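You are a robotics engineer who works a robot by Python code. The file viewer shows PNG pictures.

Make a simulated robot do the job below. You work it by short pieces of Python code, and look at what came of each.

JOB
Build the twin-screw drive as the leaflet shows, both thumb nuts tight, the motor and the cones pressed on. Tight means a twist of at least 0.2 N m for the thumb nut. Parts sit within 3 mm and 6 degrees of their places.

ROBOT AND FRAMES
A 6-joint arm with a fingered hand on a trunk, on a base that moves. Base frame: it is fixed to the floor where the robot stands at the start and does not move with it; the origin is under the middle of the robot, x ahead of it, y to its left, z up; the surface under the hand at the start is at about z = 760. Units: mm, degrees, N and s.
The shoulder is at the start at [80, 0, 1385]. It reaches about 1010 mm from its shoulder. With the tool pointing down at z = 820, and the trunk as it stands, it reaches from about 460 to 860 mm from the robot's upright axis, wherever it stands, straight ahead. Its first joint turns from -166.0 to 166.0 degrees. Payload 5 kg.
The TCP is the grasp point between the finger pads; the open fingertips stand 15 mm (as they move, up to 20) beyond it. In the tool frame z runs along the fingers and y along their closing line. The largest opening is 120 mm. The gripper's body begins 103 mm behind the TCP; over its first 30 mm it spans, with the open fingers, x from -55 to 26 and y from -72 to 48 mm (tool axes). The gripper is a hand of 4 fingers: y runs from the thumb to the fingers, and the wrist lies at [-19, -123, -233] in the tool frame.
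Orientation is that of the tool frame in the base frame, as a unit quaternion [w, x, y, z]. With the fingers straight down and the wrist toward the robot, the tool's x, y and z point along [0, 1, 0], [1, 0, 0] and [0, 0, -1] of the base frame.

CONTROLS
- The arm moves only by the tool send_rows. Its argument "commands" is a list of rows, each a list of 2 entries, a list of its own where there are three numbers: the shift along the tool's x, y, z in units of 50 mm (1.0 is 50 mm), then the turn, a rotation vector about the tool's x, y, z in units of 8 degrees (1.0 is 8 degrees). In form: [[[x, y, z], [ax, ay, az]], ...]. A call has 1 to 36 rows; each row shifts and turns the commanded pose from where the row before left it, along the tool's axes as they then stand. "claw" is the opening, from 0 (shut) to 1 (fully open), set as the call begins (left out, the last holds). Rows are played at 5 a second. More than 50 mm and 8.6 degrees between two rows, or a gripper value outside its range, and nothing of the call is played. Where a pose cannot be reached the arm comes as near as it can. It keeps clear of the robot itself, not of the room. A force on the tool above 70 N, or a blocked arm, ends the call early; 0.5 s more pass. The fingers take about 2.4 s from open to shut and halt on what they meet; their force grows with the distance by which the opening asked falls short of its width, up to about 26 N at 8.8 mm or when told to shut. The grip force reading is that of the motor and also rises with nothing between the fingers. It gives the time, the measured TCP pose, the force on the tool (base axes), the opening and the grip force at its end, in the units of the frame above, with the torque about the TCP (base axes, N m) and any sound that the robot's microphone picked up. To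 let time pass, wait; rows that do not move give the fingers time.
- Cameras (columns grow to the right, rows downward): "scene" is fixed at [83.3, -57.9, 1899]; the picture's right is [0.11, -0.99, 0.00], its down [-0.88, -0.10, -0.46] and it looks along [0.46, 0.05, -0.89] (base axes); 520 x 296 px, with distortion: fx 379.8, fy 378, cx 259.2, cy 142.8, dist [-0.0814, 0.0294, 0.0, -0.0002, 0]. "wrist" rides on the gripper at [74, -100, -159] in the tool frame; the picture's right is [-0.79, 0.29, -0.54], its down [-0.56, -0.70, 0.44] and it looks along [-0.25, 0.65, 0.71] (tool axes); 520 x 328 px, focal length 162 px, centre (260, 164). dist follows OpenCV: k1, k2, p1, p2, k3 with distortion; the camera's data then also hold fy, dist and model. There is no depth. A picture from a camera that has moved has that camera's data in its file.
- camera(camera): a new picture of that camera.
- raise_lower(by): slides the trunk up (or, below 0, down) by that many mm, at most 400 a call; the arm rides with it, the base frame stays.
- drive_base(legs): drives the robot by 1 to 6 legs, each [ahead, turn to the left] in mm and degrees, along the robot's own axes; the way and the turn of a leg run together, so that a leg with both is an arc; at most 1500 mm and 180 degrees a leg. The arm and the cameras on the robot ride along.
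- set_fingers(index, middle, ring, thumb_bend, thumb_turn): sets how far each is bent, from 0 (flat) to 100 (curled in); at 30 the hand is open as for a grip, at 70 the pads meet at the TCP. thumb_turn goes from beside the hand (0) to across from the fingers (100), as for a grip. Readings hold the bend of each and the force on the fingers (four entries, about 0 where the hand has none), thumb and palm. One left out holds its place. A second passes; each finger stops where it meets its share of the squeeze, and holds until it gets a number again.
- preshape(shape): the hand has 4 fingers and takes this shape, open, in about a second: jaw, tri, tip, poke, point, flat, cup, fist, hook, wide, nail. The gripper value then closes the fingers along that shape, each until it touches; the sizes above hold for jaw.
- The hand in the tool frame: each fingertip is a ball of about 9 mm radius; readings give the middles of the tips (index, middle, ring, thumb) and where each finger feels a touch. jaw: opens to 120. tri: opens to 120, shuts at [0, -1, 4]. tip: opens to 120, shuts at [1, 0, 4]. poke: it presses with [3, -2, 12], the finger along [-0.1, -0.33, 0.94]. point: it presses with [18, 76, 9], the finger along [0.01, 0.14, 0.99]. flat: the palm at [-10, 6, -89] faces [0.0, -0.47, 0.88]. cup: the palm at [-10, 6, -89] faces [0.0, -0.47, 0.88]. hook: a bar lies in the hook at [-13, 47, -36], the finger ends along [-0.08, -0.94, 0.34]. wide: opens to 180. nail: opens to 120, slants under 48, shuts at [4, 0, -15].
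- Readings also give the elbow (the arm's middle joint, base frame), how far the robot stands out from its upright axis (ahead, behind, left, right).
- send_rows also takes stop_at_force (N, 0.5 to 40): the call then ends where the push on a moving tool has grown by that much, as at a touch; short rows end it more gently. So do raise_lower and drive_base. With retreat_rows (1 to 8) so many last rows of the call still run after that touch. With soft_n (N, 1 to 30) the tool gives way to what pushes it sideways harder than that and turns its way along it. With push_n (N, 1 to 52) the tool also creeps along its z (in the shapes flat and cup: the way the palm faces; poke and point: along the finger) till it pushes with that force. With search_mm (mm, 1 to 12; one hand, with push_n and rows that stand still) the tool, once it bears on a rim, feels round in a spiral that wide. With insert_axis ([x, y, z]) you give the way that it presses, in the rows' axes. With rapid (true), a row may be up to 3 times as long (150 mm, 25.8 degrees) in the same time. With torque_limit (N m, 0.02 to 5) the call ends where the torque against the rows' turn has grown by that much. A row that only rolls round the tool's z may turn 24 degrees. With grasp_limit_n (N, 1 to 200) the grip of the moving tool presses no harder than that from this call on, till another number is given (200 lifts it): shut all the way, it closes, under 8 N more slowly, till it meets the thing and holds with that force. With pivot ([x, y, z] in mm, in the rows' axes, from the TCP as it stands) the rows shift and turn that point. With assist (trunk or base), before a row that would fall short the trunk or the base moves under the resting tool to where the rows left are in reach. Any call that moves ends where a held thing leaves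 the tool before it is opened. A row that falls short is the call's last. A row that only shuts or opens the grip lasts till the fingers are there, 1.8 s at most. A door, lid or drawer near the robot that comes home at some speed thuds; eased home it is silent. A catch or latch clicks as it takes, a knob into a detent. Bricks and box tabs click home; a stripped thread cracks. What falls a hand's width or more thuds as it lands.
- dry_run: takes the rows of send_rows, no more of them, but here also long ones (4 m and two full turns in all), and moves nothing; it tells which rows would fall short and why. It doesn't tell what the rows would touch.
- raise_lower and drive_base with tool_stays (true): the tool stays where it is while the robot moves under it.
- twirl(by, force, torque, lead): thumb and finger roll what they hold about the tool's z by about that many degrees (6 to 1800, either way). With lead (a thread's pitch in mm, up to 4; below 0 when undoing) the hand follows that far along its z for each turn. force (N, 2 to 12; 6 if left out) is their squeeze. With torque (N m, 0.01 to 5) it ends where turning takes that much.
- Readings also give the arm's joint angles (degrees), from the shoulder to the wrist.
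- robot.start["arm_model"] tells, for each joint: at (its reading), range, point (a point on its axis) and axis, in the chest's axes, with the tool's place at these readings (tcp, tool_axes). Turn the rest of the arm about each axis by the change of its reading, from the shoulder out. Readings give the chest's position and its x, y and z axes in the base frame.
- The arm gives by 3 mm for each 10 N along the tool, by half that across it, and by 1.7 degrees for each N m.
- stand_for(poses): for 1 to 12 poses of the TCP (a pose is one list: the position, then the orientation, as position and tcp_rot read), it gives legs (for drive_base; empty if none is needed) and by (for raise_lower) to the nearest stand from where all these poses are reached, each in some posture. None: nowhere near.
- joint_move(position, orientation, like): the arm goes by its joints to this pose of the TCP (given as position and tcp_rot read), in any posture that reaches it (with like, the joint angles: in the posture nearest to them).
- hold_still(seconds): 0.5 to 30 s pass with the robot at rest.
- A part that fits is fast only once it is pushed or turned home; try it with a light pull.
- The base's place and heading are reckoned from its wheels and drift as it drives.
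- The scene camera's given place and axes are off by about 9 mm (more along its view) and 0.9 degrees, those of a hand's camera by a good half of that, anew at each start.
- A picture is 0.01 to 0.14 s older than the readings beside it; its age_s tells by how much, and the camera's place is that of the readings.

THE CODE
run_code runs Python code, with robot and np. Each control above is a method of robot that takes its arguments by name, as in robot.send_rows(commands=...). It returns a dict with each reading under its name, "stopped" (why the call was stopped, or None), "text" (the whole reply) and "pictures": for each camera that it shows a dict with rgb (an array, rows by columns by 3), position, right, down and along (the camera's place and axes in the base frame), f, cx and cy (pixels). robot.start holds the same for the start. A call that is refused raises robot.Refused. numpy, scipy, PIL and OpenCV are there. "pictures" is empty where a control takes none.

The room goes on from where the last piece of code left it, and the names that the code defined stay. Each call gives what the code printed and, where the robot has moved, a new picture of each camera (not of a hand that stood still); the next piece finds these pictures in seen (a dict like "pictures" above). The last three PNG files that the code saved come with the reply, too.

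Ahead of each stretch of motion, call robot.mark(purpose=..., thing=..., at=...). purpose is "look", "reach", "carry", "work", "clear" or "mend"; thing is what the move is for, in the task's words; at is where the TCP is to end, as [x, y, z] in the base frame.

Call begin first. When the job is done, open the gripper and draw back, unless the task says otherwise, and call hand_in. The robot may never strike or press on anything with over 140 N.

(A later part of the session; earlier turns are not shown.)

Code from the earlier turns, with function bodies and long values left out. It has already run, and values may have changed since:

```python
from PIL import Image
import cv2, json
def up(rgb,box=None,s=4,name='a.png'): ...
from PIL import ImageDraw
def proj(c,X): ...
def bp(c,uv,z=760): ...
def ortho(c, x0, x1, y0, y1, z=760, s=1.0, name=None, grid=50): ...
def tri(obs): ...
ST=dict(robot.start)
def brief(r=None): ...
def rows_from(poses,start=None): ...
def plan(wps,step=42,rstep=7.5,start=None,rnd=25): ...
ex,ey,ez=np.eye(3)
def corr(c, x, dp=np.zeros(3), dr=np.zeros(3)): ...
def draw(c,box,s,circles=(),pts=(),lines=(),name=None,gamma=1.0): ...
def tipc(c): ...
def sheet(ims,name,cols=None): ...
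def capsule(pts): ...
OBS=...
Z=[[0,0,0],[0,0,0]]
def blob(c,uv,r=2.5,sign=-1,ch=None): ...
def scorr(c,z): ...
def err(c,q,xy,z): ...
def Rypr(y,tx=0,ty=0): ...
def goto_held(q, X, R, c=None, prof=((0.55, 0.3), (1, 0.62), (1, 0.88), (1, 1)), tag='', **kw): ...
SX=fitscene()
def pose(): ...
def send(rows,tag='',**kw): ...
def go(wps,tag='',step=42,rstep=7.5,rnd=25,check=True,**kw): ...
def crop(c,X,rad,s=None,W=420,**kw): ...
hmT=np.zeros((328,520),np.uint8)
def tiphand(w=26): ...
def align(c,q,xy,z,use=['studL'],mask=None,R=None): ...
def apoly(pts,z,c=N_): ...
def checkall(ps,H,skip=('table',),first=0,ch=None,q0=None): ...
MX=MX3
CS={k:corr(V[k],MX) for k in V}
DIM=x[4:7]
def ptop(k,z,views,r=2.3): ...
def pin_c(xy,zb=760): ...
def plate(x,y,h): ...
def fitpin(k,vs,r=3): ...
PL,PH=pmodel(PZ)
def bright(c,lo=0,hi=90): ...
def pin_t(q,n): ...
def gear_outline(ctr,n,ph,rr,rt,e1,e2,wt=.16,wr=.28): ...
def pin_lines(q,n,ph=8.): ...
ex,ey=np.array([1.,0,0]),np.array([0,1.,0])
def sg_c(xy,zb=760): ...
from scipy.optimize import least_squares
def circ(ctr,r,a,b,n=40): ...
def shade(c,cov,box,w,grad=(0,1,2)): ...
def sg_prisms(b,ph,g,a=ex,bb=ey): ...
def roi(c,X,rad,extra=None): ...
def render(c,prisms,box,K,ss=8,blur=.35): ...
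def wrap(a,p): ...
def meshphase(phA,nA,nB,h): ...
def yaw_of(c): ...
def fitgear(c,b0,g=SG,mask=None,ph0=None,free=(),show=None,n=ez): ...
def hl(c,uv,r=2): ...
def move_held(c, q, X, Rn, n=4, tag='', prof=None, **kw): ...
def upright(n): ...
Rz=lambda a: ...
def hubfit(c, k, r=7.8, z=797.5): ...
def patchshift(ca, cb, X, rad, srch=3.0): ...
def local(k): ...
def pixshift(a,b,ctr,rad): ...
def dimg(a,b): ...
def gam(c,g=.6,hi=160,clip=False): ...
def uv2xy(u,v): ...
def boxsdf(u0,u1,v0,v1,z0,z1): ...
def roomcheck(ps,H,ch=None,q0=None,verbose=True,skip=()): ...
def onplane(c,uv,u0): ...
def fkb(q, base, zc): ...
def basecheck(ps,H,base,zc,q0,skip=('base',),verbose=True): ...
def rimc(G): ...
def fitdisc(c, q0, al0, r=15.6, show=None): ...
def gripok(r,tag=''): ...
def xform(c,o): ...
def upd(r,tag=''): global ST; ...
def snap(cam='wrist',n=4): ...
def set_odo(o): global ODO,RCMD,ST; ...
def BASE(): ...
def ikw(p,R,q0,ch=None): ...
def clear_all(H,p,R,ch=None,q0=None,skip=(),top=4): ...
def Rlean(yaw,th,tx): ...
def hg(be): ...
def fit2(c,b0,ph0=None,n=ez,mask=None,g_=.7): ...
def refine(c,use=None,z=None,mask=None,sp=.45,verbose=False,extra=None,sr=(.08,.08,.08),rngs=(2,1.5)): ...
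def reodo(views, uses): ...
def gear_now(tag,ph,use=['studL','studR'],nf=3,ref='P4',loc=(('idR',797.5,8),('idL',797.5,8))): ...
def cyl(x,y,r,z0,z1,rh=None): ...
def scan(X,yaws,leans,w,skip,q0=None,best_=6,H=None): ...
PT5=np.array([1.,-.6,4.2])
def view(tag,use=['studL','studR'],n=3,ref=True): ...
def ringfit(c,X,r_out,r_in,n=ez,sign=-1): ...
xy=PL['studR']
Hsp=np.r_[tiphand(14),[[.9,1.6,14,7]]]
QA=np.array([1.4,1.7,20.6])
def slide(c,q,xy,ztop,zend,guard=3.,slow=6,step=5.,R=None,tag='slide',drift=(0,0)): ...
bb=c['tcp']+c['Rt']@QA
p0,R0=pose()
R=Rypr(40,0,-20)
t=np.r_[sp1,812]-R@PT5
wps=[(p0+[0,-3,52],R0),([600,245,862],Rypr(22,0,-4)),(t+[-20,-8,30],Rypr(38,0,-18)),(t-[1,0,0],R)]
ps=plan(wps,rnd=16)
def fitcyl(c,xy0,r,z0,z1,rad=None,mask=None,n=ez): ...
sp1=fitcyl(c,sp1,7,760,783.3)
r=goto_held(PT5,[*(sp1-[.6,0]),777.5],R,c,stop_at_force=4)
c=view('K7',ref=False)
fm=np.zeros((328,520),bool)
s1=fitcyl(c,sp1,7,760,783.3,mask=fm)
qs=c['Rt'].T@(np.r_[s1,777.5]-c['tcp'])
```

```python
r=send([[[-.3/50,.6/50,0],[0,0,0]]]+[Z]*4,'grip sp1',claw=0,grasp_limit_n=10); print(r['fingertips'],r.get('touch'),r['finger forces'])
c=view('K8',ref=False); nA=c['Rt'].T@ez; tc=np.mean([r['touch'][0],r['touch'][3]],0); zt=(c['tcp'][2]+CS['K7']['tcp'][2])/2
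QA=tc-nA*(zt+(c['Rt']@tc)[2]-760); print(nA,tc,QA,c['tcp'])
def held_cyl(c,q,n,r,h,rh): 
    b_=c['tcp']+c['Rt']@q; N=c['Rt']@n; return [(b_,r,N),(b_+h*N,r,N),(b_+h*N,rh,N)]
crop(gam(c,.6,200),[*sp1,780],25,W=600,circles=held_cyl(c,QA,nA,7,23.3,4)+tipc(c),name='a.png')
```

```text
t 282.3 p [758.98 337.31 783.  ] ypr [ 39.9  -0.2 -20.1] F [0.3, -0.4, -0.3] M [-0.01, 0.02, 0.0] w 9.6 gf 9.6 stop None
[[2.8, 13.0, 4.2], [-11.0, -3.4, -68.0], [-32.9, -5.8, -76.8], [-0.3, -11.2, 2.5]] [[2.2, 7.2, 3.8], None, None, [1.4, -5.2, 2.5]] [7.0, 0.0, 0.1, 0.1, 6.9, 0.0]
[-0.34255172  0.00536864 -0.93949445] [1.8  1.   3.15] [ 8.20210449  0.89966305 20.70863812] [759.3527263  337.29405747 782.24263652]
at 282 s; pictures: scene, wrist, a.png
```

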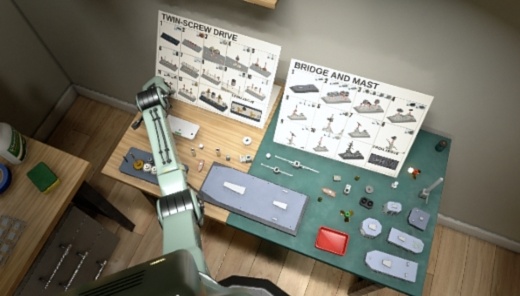

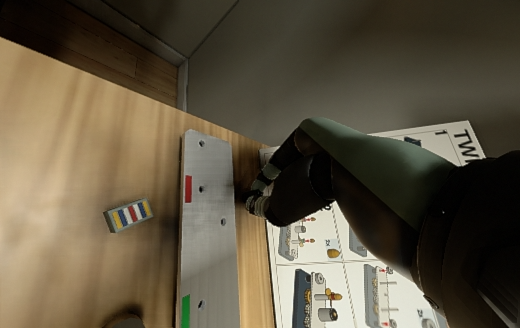

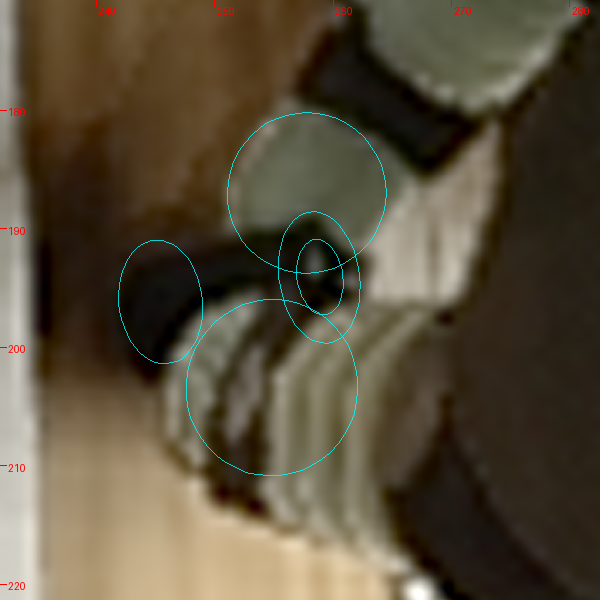

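```python
QA=np.array([7.8,-.3,20.7]); xy=PL['studL']; Rg=Rypr(0,0,-20); p0,R0=pose()
tgt=np.r_[xy+[0,1],823]-Rg@QA
wps=[(p0+[0,0,42],R0),([660,405,850],Rypr(20,0,-20)),(tgt+[16,6,8],Rypr(2,0,-20)),(tgt,Rg)]
ps=plan(wps,rnd=14); checkall(ps,Hsp,skip=('table','sp1'))
robot.mark(purpose='carry',thing='spacer',at=[float(xy[0]),float(xy[1]),797])
r=go(wps,'carry sp1',rnd=14); print(r['fingertips'],r.get('touch'),r['finger forces'])
c=view('K9',use=['studR']); bb=c['tcp']+c['Rt']@QA; print(bb[:2]-xy,bb[2])
sheet([crop(gam(c,.6,200),bb+[0,0,0],34,W=520),crop(gam(c,.6,200),bb+[0,0,0],34,W=520,circles=held_cyl(c,QA,nA,7,23.3,4)+[(np.r_[xy,815],3,None,(255,255,0,200)),(np.r_[xy,775],3,None,(255,255,0,200))])],'a.png')
```

```text
ik 0.0 j6 99 n 9 top:29 top:40 top:40 top:48 top:60 sh1:53 studL:33 studL:19 studL:11
t 284.6 p [525.27 422.05 845.3 ] ypr [  0.1  -0.  -19.8] F [-1.0, -0.7, -0.5] M [-0.01, 0.02, 0.02] w 8.5 gf 10.4 stop None
[[1.7, 12.1, 4.3], [-10.4, -2.3, -69.6], [-33.3, -4.2, -78.4], [-0.3, -11.2, 2.5]] [[2.1, 7.8, 4.3], None, None, [0.9, -5.8, 2.4]] [7.3, 0.1, 0.0, 0.0, 7.3, 0.0]
refine [-0.12  0.76  0.19 -0.01 -0.02  0.11] 106 med px 0.09
[-0.80683707  0.21662819] 822.908583658907
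at 285 s; pictures: scene, wrist, a.png
```

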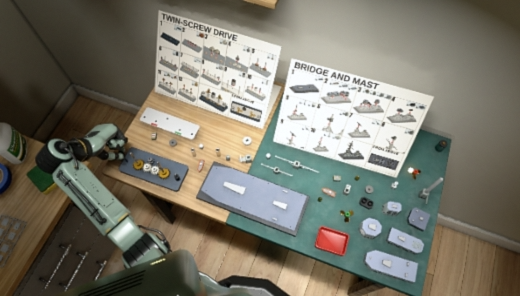

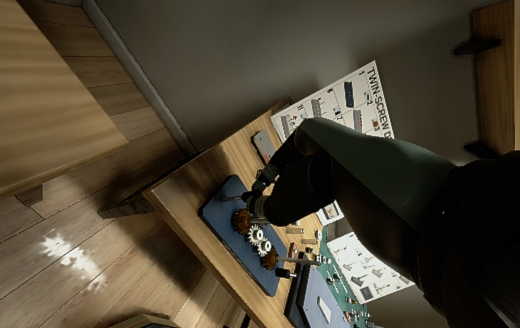

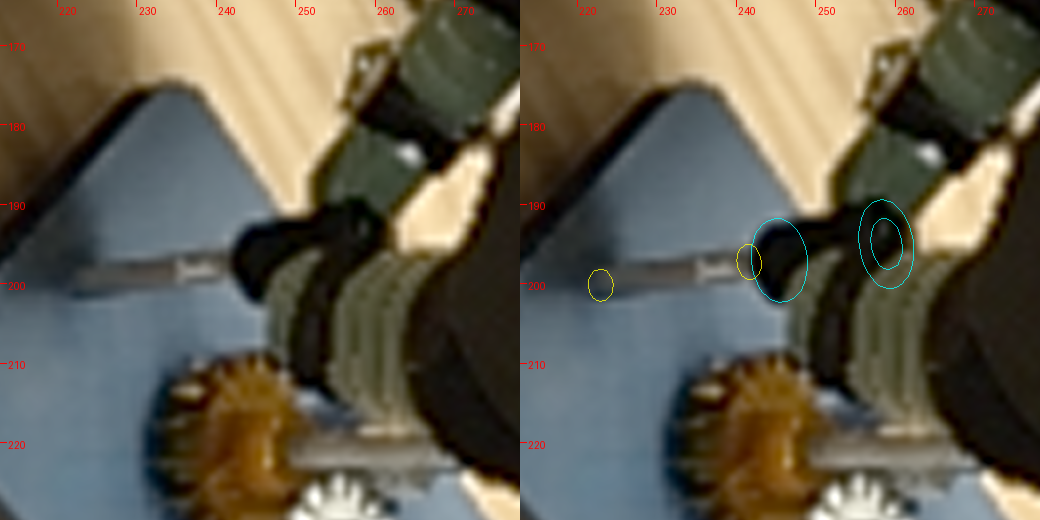

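```python
r=slide(c,QA,xy,815,773.8,guard=3.5,drift=(-.5,0))
c=view('K10',use=['studR']); bb=c['tcp']+c['Rt']@QA; print(bb[:2]-xy,bb[2])
sheet([crop(gam(c,.6,200),bb+[0,0,15],34,W=520),crop(gam(c,.6,200),bb+[0,0,15],34,W=520,circles=held_cyl(c,QA,nA,7,23.3,4)+[(np.r_[xy,815],3,None,(255,255,0,200))])],'a.png')
```

```text
offset [ 0.81 -0.22 -7.91]
t 287.7 p [526.96 422.67 798.9 ] ypr [  0.1  -0.  -19.9] F [-0.2, -0.3, 0.0] M [-0.01, -0.03, 0.02] w 8.5 gf 10.0 stop stopped in row 12: the force on the tool changed by as much as was asked; the commanded pose now lies on the row's line, as far along as the tool got
[[2.3, 7.0, 4.1], None, None, [0.8, -5.2, 2.5]] [7.8, 0.1, 0.0, 0.1, 7.5, 0.0]
refine [-0.82  0.76 -0.29  0.01 -0.01 -0.  ] 80 med px 0.07
[-0.54782734  0.70692087] 776.5188652110027
at 288 s; pictures: scene, wrist, a.png
```

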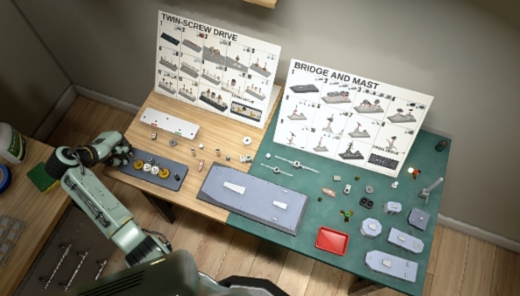

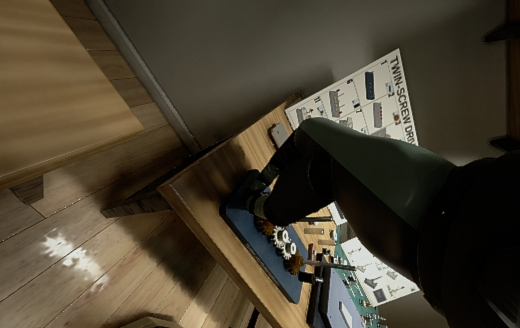

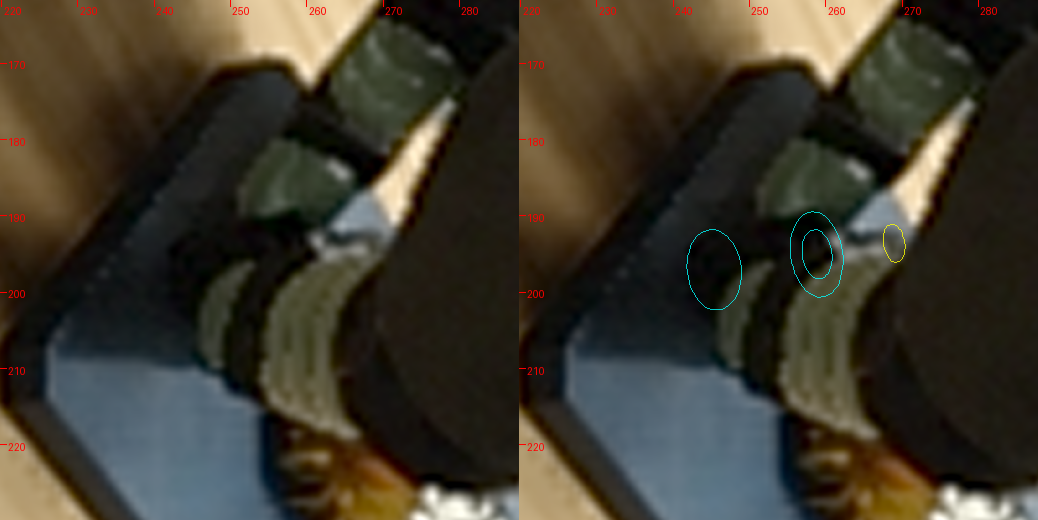

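```python
TH={'studL':(699.2,407.7),'shL':(687,362.9),'pin':(701,326),'shR':(663,274.2),'studR':(650.7,229.7)}
views=['K6','K7','K8','K1','K2','J1','J2','J6','M14','M15']
for nm,xy_ in TH.items():
    obs=[]
    for k in views:
        v=CS[k]; u=proj(v,np.r_[xy_,776.]); 
        if not(8<u[0]<512 and 8<u[1]<320) or hmT[int(u[1]),int(u[0])]: continue
        dist=np.linalg.norm(np.r_[xy_,776.]-v['position']); rp=3.5*162/((np.r_[xy_,776.]-v['position'])@v['along'])
        obs.append((v,blob(v,u,r=max(2,rp*1.2),sign=-1)))
    X,res=tri(obs); print(nm,X.round(2),len(obs),np.abs(res).max().round(1),np.mean([bp(v,u,776) for v,u in obs],0).round(2))
A=ortho(CS['K7'],610,760,200,440,z=776,s=4,grid=None); A.save('a.png')
B=ortho(CS['J6'],610,760,200,440,z=776,s=4,grid=None); B.save('b.png')
up(gam(CS['K7'],.6,255,True)['rgb'],(160,110,280,328),4,'c.png')
```

```text
studL [698.05 407.17 777.07] 6 0.5 [698.65 408.13 776.  ]
shL [686.49 363.32 776.22] 6 0.5 [686.59 363.54 776.  ]
pin [701.03 326.45 776.52] 6 0.6 [701.33 326.7  776.  ]
shR [662.79 274.99 775.19] 8 1.8 [661.9  275.01 776.  ]
studR [650.34 229.93 776.55] 5 0.9 [650.65 230.14 776.  ]
at 288 s; pictures: a.png, b.png, c.png
```

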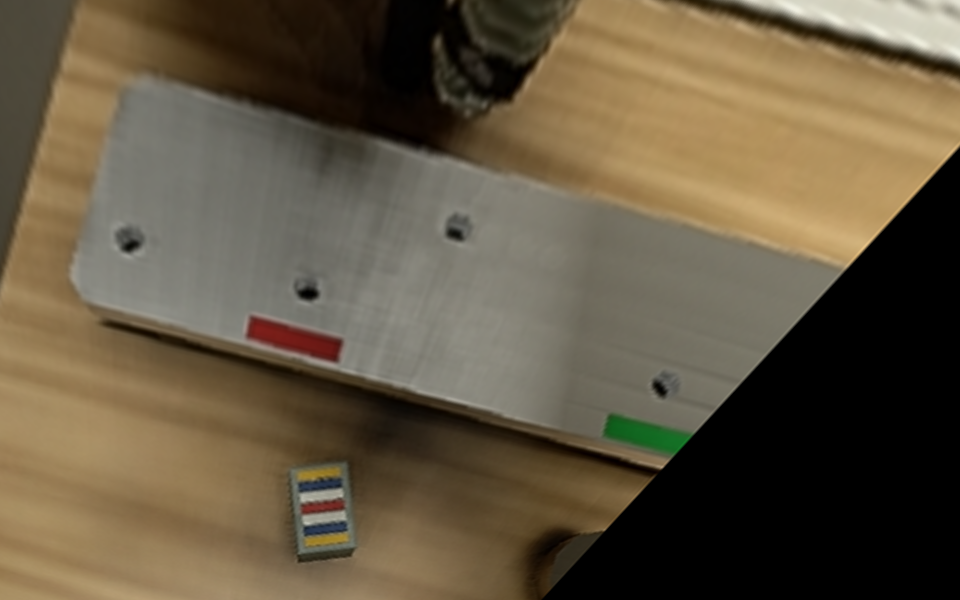

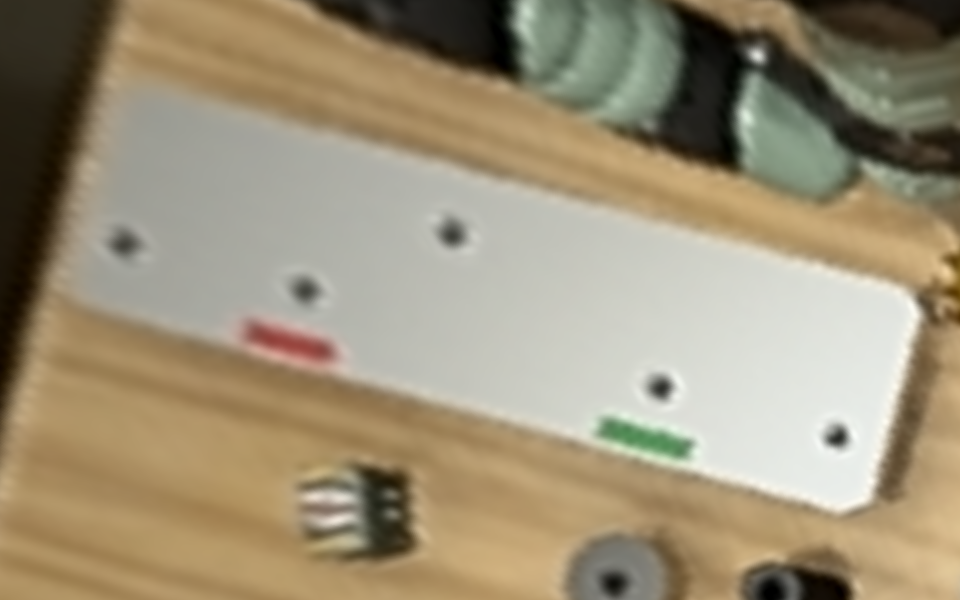

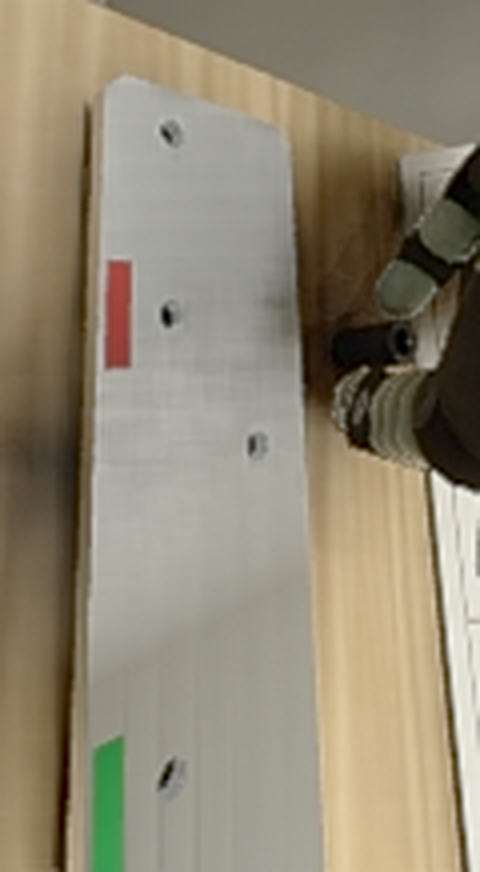

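```python
import inspect
s=scorr(snap('scene'),SX); CS['S_K10']=s
draw(s,(0,0,520,296),2.4,name='a.png')
ortho(s,400,820,120,520,z=776,s=2.2,name='b.png')
w=snap(); draw(w,(0,0,520,328),2.2,name='c.png')
print(ST['text'])
```

```text
time: 287.7
position: [532.3, 416.2, 798.9]
tcp_rot: [0.122, 0.701, 0.692, -0.123]
ft_force: [-0.2, -0.3, 0.0]
moment: [-0.01, -0.03, 0.02]
grip_width: 8.5
finger_force: 10.0
shape: tip
bend: [68.0, 100.0, 100.0, 68.0, 100.0]
finger forces: [7.8, 0.1, 0.0, 0.1, 7.5, 0.0]
fingertips: [[2.4, 11.3, 3.7], [-10.4, -2.3, -69.6], [-33.3, -4.2, -78.4], [-0.3, -11.2, 2.5]]
touch: [[2.3, 7.0, 4.1], -, -, [0.8, -5.2, 2.5]]
joint angles: [-22.6, 27.4, 0.0, 78.7, -40.2, -93.8, 38.9]
elbow: [203.3, 211.9, 966.9]
joints allow a turn about the tool's z of: [60.0, -140.0]
trunk travel left (down, up): [-590.0, 250.0]
robot x, y, heading: [-6.8, 1.0, 29.5]
stands out: [742.0, 296.0, 338.0, 338.0]
chest position: [-3.1, -3.0, 1311.3]
chest axes: [[0.8698, 0.4933, 0.0003], [-0.4933, 0.8698, 0.0], [-0.0003, -0.0001, 1.0]]
stopped in row 12: the force on the tool changed by as much as was asked; the commanded pose now lies on the row's line, as far along as the tool got
at 288 s; pictures: a.png, b.png, c.png
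```

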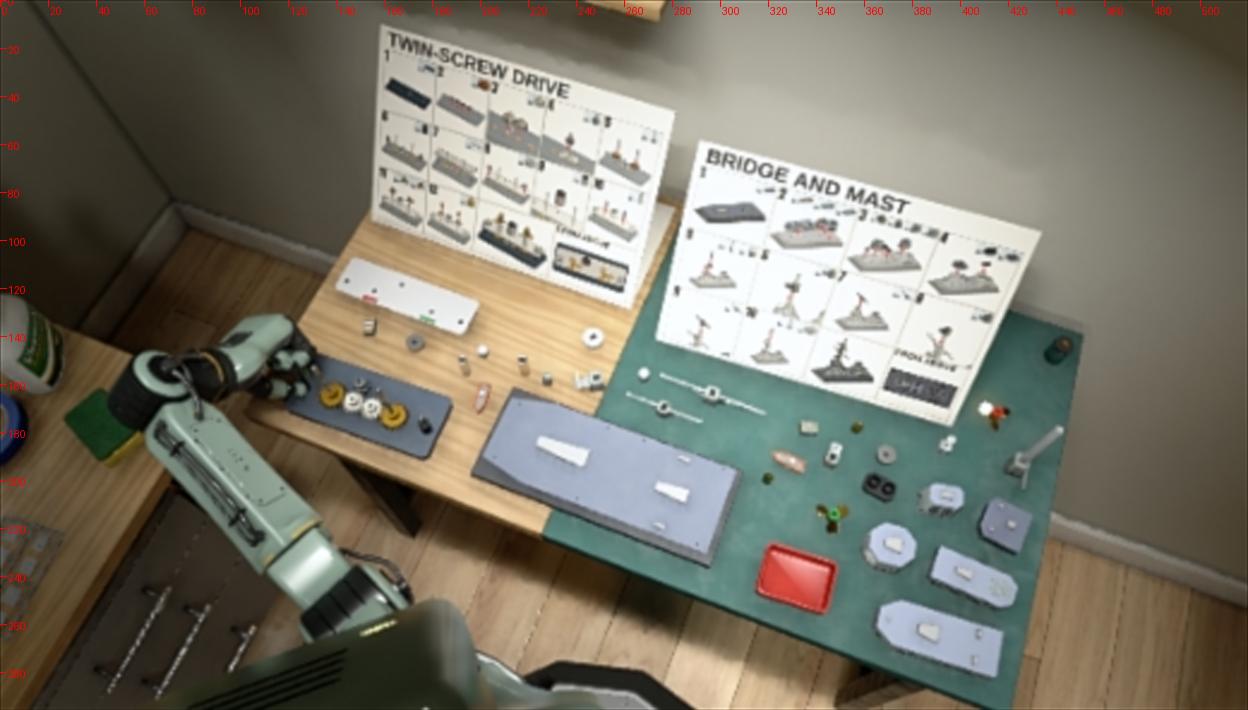

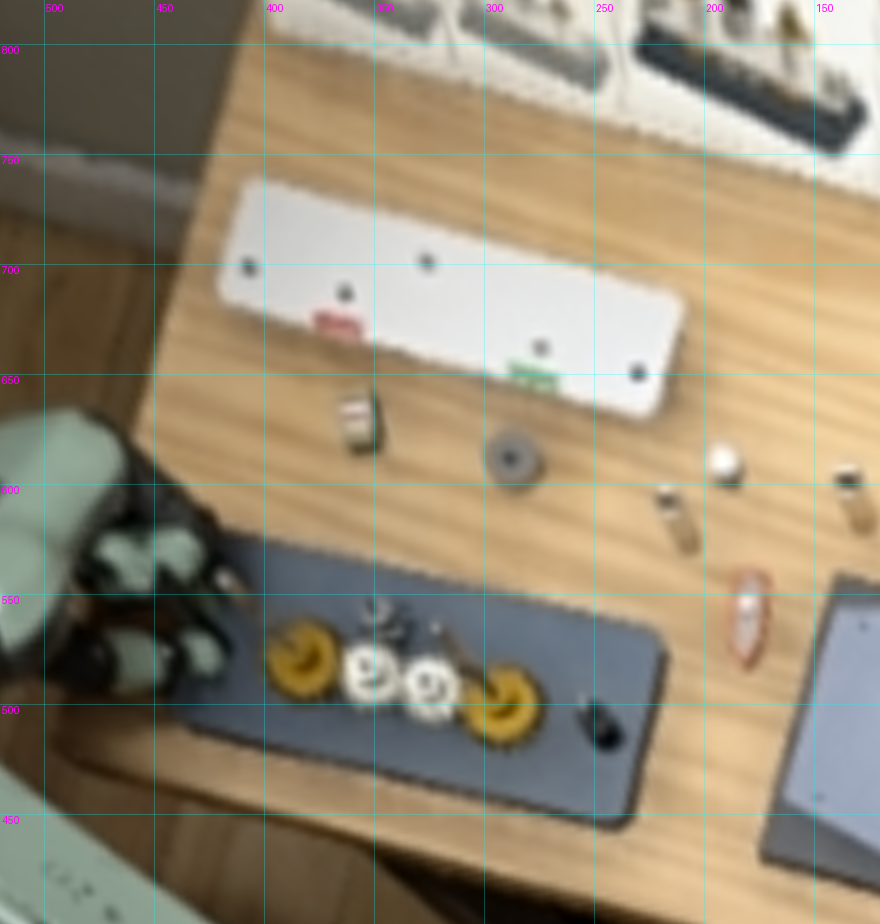

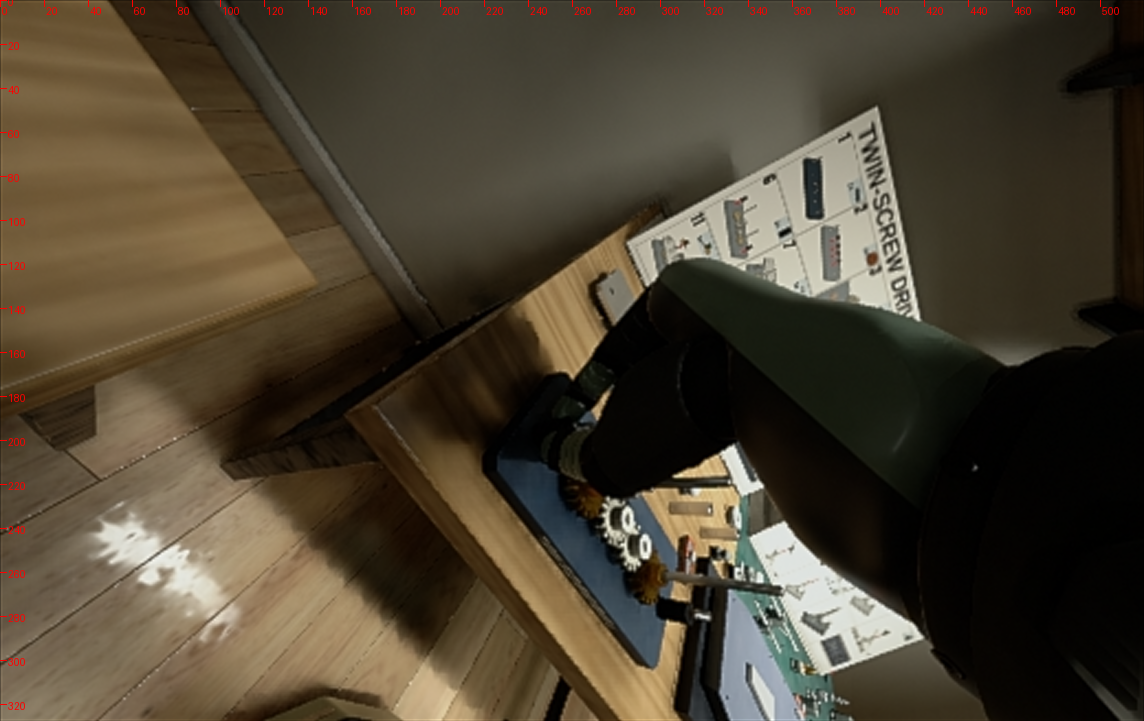

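```python
def jawhand(w=55):
    d=(w-26)/2
    H=capsule([((-.4,-23-d,3.3),9),((1,-38-.9*d,-20),11),((2,-50-.5*d,-66),14),((0,-45,-110),20)])
    for x,z,x1 in ((8,4.5,8),(-14,5,-14),(-36,0,-36)):
        H+=capsule([((x,22+d,z),9),((x,31+.9*d,z-15.5),9.5),((x,43+.5*d,z-40),10.5),((x1,40,-83),12)])
    for x in (-40,-15,10):
        H+=capsule([((x,36,-90),15),((x,-15,-120),16),((x,-60,-145),18)])
    H+=capsule([((-19,-70,-180),36),((-19,-123,-233),50)])+capsule([((74,-100,-159),22),((30,-120,-200),15)])
    return np.array(H+capsule([((14,20,-95),15),((12,-30,-110),17),((10,-60,-140),19)]))
OBS['sp1']=(*PL['studL'],7,799)
p,R=pose(); Rp=Rypr(-15)
hov=np.array([655,316,872.])
wps=[(p+[0,0,55],R),(np.array([590,400,885.]),Rypr(-7,0,-12)),(hov,Rp)]
ps=plan(wps,36,7)
checkall(ps,tiphand(23),skip=('table','sp1','studL'))
for w_ in (120,80):
    print(w_,clear_all(jawhand(w_),hov,Rp,top=4))
for z in (850,820,800,777):
    print(z,clear_all(jawhand(75),np.array([683,316.5,z]),Rp,top=4,skip=('top',)))
print(robot.dry_run(commands=rows_from(ps))['text'][:300])
```

```text
ik 0.0 j6 100 n 8 sh1:17 sh1:29 sh1:26 sh1:37 sh1:49 sh1:70 top:84 top:82
120 ([(62.0, 'sh1'), (68.8, 'pinions'), (75.5, 'pinion'), (82.2, 'pin')], array([ -1.90307385,  29.24299814,   0.        ,  89.58046439,
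       -26.20151734, -91.54025957,  40.01998224]), np.float64(4.846572984526912e-12))
80 ([(78.8, 'sh1'), (82.0, 'top'), (83.6, 'pinions'), (84.9, 'box2')], array([ -1.90307385,  29.24299814,   0.        ,  89.58046439,
       -26.20151734, -91.54025957,  40.01998224]), np.float64(4.846572984526912e-12))
850 ([(61.3, 'box2'), (72.5, 'nut1'), (76.0, 'table'), (82.8, 'leaf1')], array([ -0.45386174,  31.48896619,   0.        ,  81.75542606,
       -25.59283321, -85.95262199,  41.28501226]), np.float64(5.073773931730033e-13))
820 ([(32.5, 'box2'), (46.0, 'table'), (46.3, 'nut1'), (67.9, 'leaf1')], array([ -0.45391139,  30.34988964,   0.        ,  78.53611667,
       -25.79223351, -82.02499114,  43.18509418]), np.float64(3.1230922423041685e-13))
800 ([(15.0, 'box2'), (26.0, 'table'), (31.8, 'nut1'), (58.0, 'leaf1')], array([ -0.45394306,  29.76728231,   0.        ,  76.11917534,
       -26.00764917, -79.32674613,  44.51304586]), np.float64(2.758258563890389e-13))
777 ([(3.0, 'table'), (4.0, 'box2'), (23.4, 'nut1'), (48.1, 'leaf1')], array([ -0.45397768,  29.28617285,   0.        ,  73.04598134,
       -26.34904336, -76.13697993,  46.11791878]), np.float64(1.8322249398575915e-13))
every row is in reach
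fingertips at the last pose, as now bent (base frame): [[669.0, 307.0, 868.0], [652.0, 298.0, 941.0], [644.0, 277.0, 950.0], [647.0, 311.0, 869.0]]
at 288 s; pictures: scene, wrist
```

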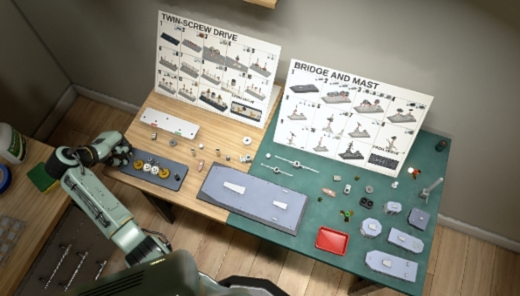

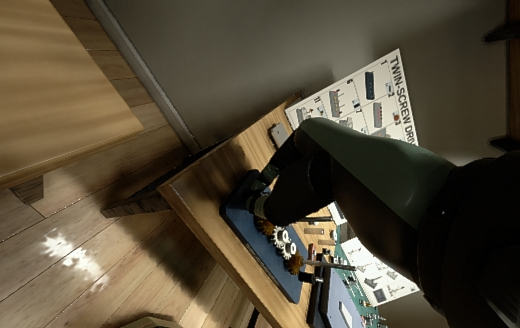

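```python
robot.mark(purpose='clear',thing='left spacer',at=(p+[0,0,55]).round().tolist())
r=send([Z],'open',claw=23/120); print(r['finger forces'])
robot.mark(purpose='reach',thing='top plate',at=[683,316,777])
r=go(wps,'to plate',step=36,rstep=7)
r=upd(robot.preshape(shape='jaw'),'jaw'); brief(r); print(r['fingertips'])
c=corr(snap(n=3),MX); CS['T1']=c
draw(c,(0,0,520,328),2.4,name='a.png')
s=scorr(snap('scene'),SX); CS['S_T1']=s
ortho(s,400,820,120,520,z=776,s=2.2,name='b.png')
```

```text
t 289.4 p [527.16 422.77 798.6 ] ypr [  0.1  -0.  -19.9] F [0.3, -0.1, 0.1] M [0.01, 0.02, -0.02] w 24.5 gf 0.0 stop None
[0.0, 0.0, 0.0, 0.1, 0.0, 0.1]
t 291.5 p [655.07 315.75 872.5 ] ypr [-14.8  -0.2   0. ] F [-0.3, 0.1, -0.1] M [-0.03, 0.0, 0.02] w 24.5 gf 0.1 stop None
t 292.4 p [654.89 314.15 874.2 ] ypr [-14.8  -0.3  -0.1] F [-0.2, 0.2, -0.7] M [-0.02, -0.04, -0.01] w 114.5 gf 0.1 stop None
[[8.6, 67.4, 4.3], [-15.0, 61.9, 4.4], [-35.5, 60.5, 1.8], [-0.3, -68.1, 2.7]]
at 292 s; pictures: scene, wrist, a.png, b.png
```

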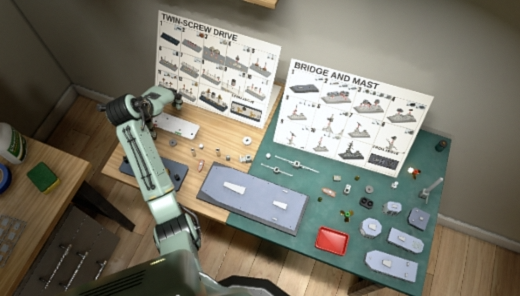

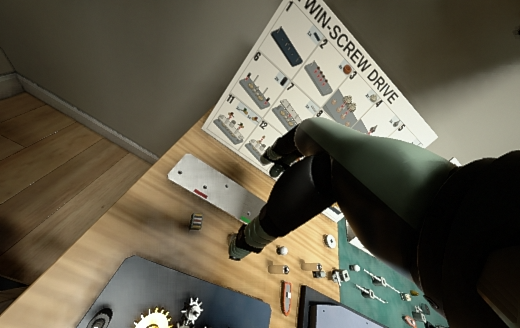

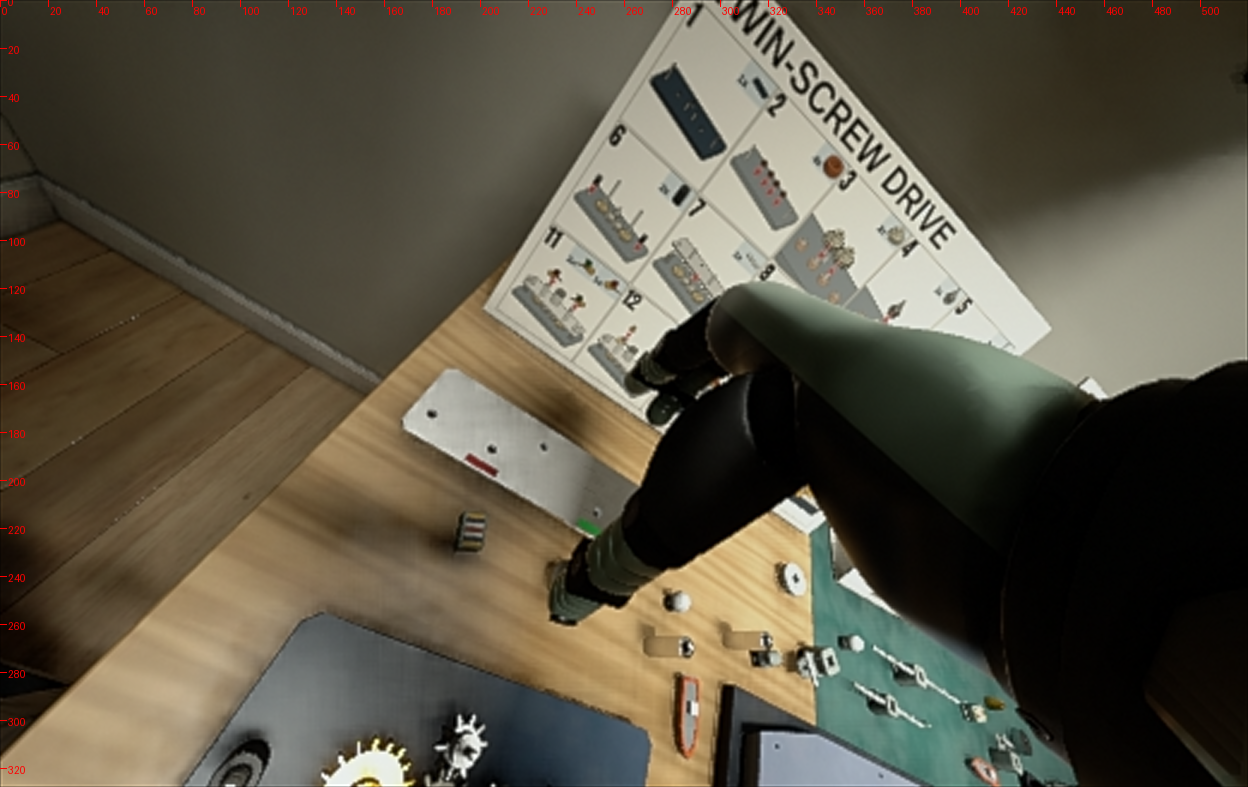

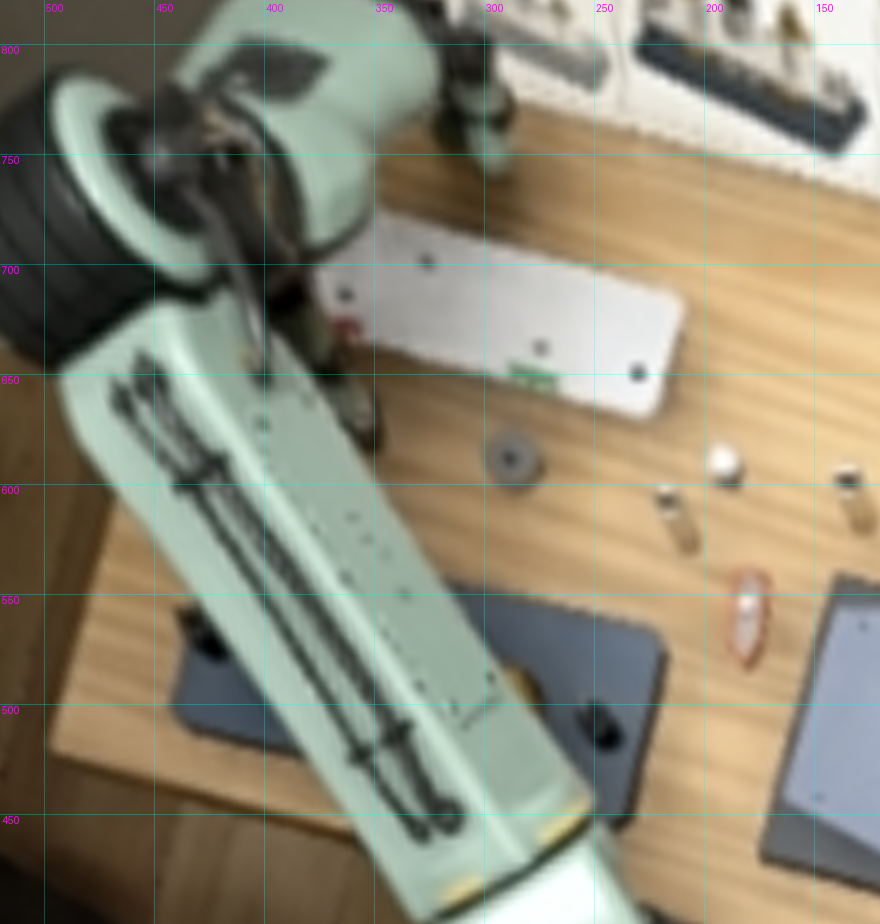

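```python
c=CS['T1']; c=corr(snap(n=4),MX); CS['T1']=c; print(c['tcp'],c['tips'])
TH={'studL':(698.5,407.8),'shL':(686.5,363.4),'pin':(701.1,326.5),'shR':(662.8,274.5),'studR':(650.5,230.0)}
draw(c,(160,145,270,235),10,circles=[((*v,776),3.5) for v in TH.values()],name='a.png')
# which stored views see the plate, and how large
L=[]
for k,v in CS.items():
    if 'dist' in v or 'position' not in v: continue
    P=np.array([(*x,776) for x in TH.values()]); u=proj(v,P)
    ok=(u>5).all(1)&(u[:,0]<515)&(u[:,1]<323)
    if ok.all():
        ui=u.astype(int); vis=hmT[ui[:,1],ui[:,0]]==0
        L.append((k,int(vis.sum()),int(np.linalg.norm(P.mean(0)-v['position'])),np.round(v['position']).tolist()))
for l in L: print(l)
```

```text
[655.00307015 315.10104827 873.11641386] [[  8.6  67.4   4.3]
 [-15.   61.9   4.4]
 [-35.5  60.5   1.8]
 [ -0.3 -68.1   2.7]]
('W0', 5, 639, [413.0, -62.0, 1214.0])
('C', 5, 263, [610.0, 306.0, 1030.0])
('D', 5, 250, [533.0, 215.0, 950.0])
('E', 5, 235, [536.0, 212.0, 927.0])
('F', 2, 377, [374.0, 315.0, 997.0])
('G1', 5, 322, [615.0, 145.0, 1038.0])
('L1', 5, 251, [536.0, 212.0, 951.0])
('G', 2, 353, [375.0, 312.0, 956.0])
('J', 4, 332, [423.0, 414.0, 966.0])
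('M', 1, 353, [384.0, 350.0, 967.0])
('Q', 1, 339, [410.0, 401.0, 966.0])
('R', 2, 301, [528.0, 479.0, 983.0])
('S', 2, 275, [532.0, 479.0, 946.0])
('T', 3, 358, [415.0, 426.0, 993.0])
('W', 4, 351, [420.0, 417.0, 993.0])
('P1', 3, 315, [464.0, 246.0, 994.0])
('P2', 4, 316, [456.0, 245.0, 986.0])
('P4', 3, 336, [464.0, 242.0, 1021.0])
('G2', 5, 288, [620.0, 148.0, 1000.0])
('G3', 5, 289, [619.0, 147.0, 1000.0])
('G4', 2, 388, [396.0, 331.0, 1041.0])
('H1', 5, 411, [571.0, 23.0, 1039.0])
('H2', 5, 386, [573.0, 21.0, 997.0])
('H3', 5, 386, [574.0, 23.0, 998.0])
('H4', 5, 391, [572.0, 24.0, 1008.0])
('H5', 2, 395, [406.0, 189.0, 1029.0])
('M1', 3, 431, [467.0, 134.0, 1102.0])
('M2', 0, 602, [143.0, 448.0, 1019.0])
('M3', 5, 573, [143.0, 449.0, 621.0])
('M13', 2, 577, [154.0, 377.0, 1009.0])
('J1', 5, 386, [592.0, 52.0, 1039.0])
('J2', 5, 361, [589.0, 51.0, 999.0])
('J3', 5, 360, [591.0, 51.0, 999.0])
('J4', 5, 363, [592.0, 52.0, 1004.0])
('J5', 5, 362, [592.0, 52.0, 1004.0])
('J6', 5, 363, [589.0, 87.0, 1040.0])
('J7', 3, 400, [414.0, 176.0, 1038.0])
('J8', 3, 388, [418.0, 181.0, 1026.0])
('J9', 3, 379, [421.0, 176.0, 1014.0])
('K1', 0, 313, [541.0, 134.0, 986.0])
('K2', 0, 285, [543.0, 138.0, 947.0])
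('K3', 0, 286, [543.0, 136.0, 947.0])
('K4', 3, 395, [361.0, 287.0, 1008.0])
('K5', 4, 368, [363.0, 286.0, 961.0])
('K9', 1, 399, [419.0, 548.0, 976.0])
('K10', 1, 378, [421.0, 549.0, 930.0])
('T1', 3, 298, [571.0, 414.0, 1038.0])
at 292 s; pictures: a.png
```

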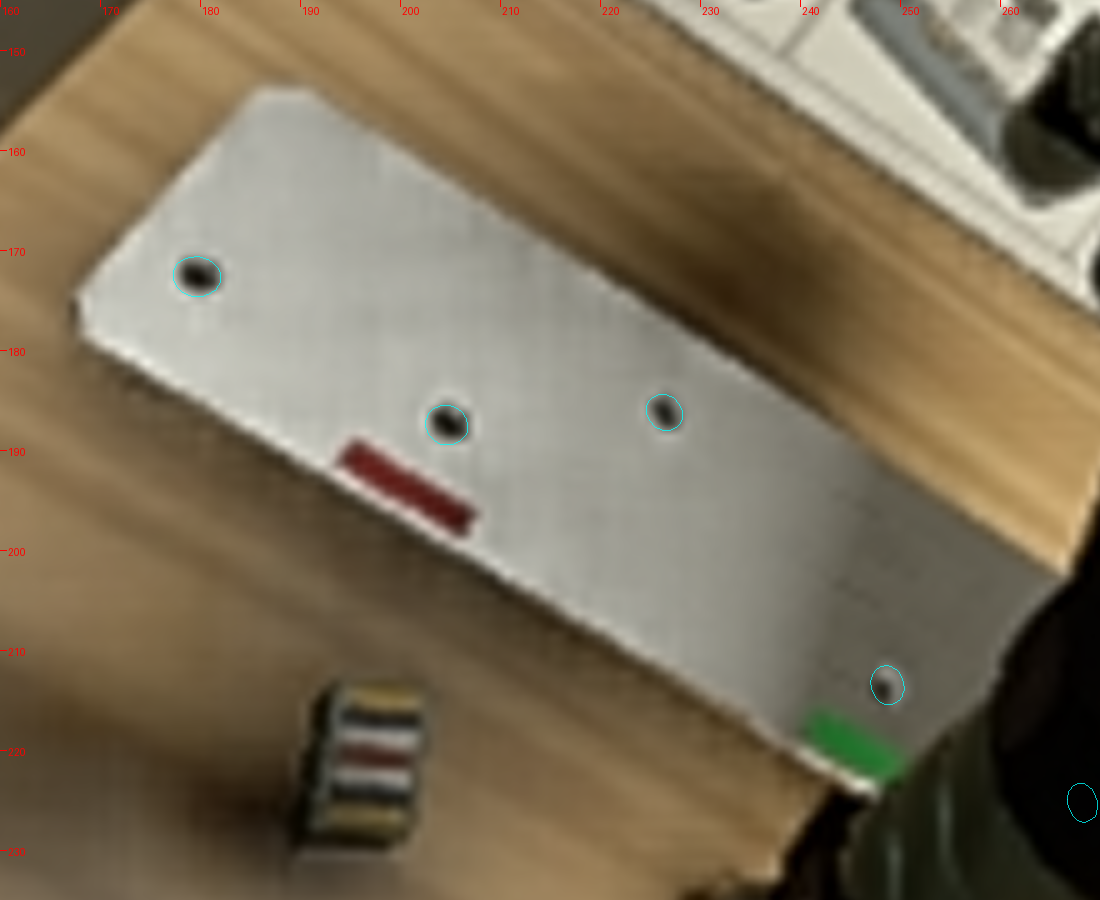

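```python
def portho(c,O,Rm,u0=-115,u1=115,v0=-32,v1=48,s=5,w=0,gamma=1,marks=True):
    # Rm columns: along (left), back, up ; picture: left=+u, up=+v
    us=u1-(np.arange(int((u1-u0)*s))+.5)/s; vs=v1-(np.arange(int((v1-v0)*s))+.5)/s
    V,U=np.meshgrid(vs,us,indexing='ij'); X=O+U[...,None]*Rm[:,0]+V[...,None]*Rm[:,1]+w*Rm[:,2]
    u=proj(c,X).astype(np.float32)-.5
    rgb=255*(np.clip(np.asarray(c['rgb'],np.float32),0,255)/255)**gamma
    im=np.clip(cv2.remap(rgb.astype(np.float32),u[...,0],u[...,1],cv2.INTER_CUBIC),0,255).astype(np.uint8)
    I=Image.fromarray(im); d=ImageDraw.Draw(I,'RGBA')
    if marks:
        for a in np.arange(np.ceil(u0/10)*10,u1,10): d.line([((u1-a)*s,0),((u1-a)*s,8)],fill=(255,0,255,255)); d.text(((u1-a)*s+2,6),'%d'%a,fill=(255,0,255,255))
        for b in np.arange(np.ceil(v0/10)*10,v1,10): d.line([(0,(v1-b)*s),(I.width,(v1-b)*s)],fill=(0,255,255,50)); d.text((2,(v1-b)*s),'%d'%b,fill=(255,0,255,255))
        for a,b in TPH.values(): d.ellipse([(u1-a-3.5)*s,(v1-b-3.5)*s,(u1-a+3.5)*s,(v1-b+3.5)*s],outline=(0,255,255,200))
    return I
TPH={'studL':(92,0),'shL':(46,0),'pin':(14,24),'shR':(-46,0),'studR':(-92,0)}
def pframe(h): 
    a=np.radians(h); return np.array([[np.cos(a),np.sin(a),0],[np.sin(a),-np.cos(a),0],[0,0,1.]]).T
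O0=np.array([674.6,318.8,776.]); F0=pframe(74.8)
sheet([portho(CS[k],O0,F0,s=4.4) for k in ('T1','C','D','E')],'a.png',cols=1)
print(DIM)
```

```text
[107.0026952   54.14104585  38.08029016]
at 292 s; pictures: a.png
```

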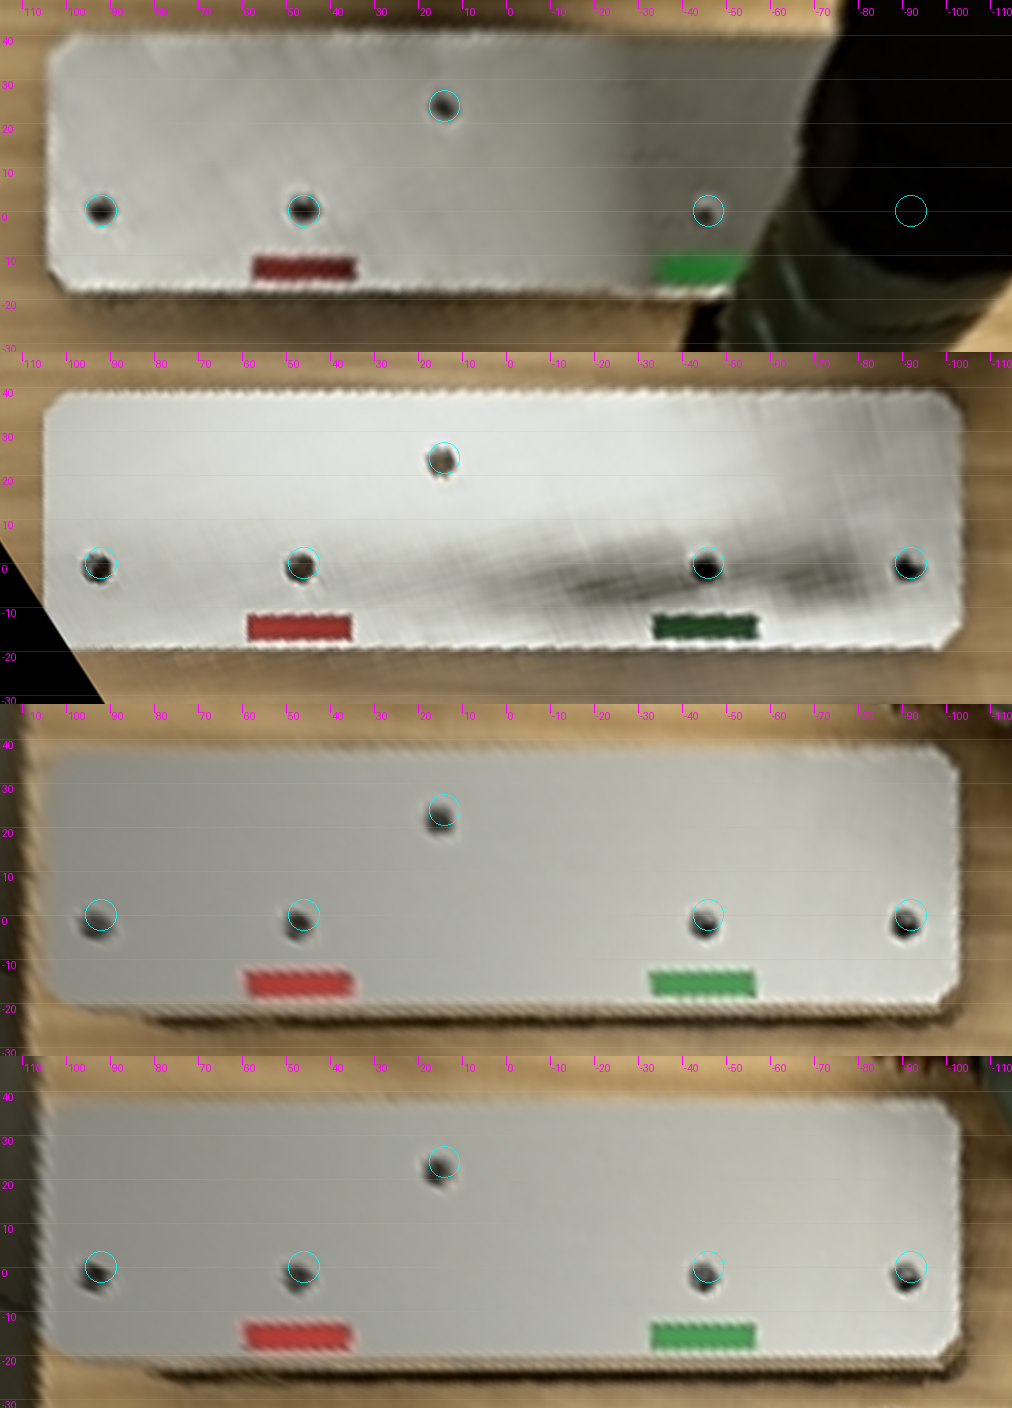

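```python
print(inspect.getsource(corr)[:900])
V={k:corr(CS[k],MX) for k in ('C','D','E','L1','G2','G1')}; V['T1']=CS['T1']
def osamp(c,O,Rm,us,vs,w=0):
    U,Vv=np.meshgrid(us,vs); X=O+U[...,None]*Rm[:,0]+Vv[...,None]*Rm[:,1]+w*Rm[:,2]
    u=proj(c,X).astype(np.float32)-.5
    return cv2.remap(np.asarray(c['rgb'],np.float32),u[...,0],u[...,1],cv2.INTER_CUBIC),U,Vv
def markc(c,O,Rm,u0,col):
    im,U,Vv=osamp(c,O,Rm,np.arange(u0-18,u0+18,.25),np.arange(-21,-5,.25))
    f=(im[...,0]-im[...,1]) if col=='r' else (im[...,1]-im[...,0]); f=f/(im.sum(2)+30)
    m=np.percentile(f,85); wgt=np.clip((f-.35*m)/(.3*m),0,1)
    return np.array([(wgt*U).sum(),(wgt*Vv).sum()])/wgt.sum(), wgt.sum()/16
for k,v in V.items():
    a=markc(v,O0,F0,46,'r'); b=markc(v,O0,F0,-46,'g'); cam=(v['position']-O0)@F0
    print(k,a[0].round(2),round(a[1]),b[0].round(2),round(b[1]),'sep',round(a[0][0]-b[0][0],2),'cam',cam.round())
ims=[]
for k in ('E','D'):
    ims.append(crop(V[k],O0+F0@[-92,-14,-4],22,W=560))
sheet(ims,'a.png')
```

```text
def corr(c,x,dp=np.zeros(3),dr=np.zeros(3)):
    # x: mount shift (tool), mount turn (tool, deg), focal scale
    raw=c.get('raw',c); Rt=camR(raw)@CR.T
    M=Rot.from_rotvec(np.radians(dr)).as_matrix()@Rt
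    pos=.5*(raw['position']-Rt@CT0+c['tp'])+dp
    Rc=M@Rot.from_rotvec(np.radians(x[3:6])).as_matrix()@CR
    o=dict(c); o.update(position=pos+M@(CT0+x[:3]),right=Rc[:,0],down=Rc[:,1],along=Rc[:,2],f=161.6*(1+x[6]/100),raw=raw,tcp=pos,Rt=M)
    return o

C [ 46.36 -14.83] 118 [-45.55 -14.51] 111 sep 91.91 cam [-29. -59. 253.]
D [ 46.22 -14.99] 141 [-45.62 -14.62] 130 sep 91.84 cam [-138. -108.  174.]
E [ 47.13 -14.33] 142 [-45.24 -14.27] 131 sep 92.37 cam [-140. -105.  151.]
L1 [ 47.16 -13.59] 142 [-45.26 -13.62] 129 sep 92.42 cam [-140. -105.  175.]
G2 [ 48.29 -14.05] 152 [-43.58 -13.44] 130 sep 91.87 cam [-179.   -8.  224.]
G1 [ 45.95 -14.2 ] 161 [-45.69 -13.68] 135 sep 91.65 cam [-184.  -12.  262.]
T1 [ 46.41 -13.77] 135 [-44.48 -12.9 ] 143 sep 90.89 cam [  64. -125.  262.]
at 292 s; pictures: a.png
```

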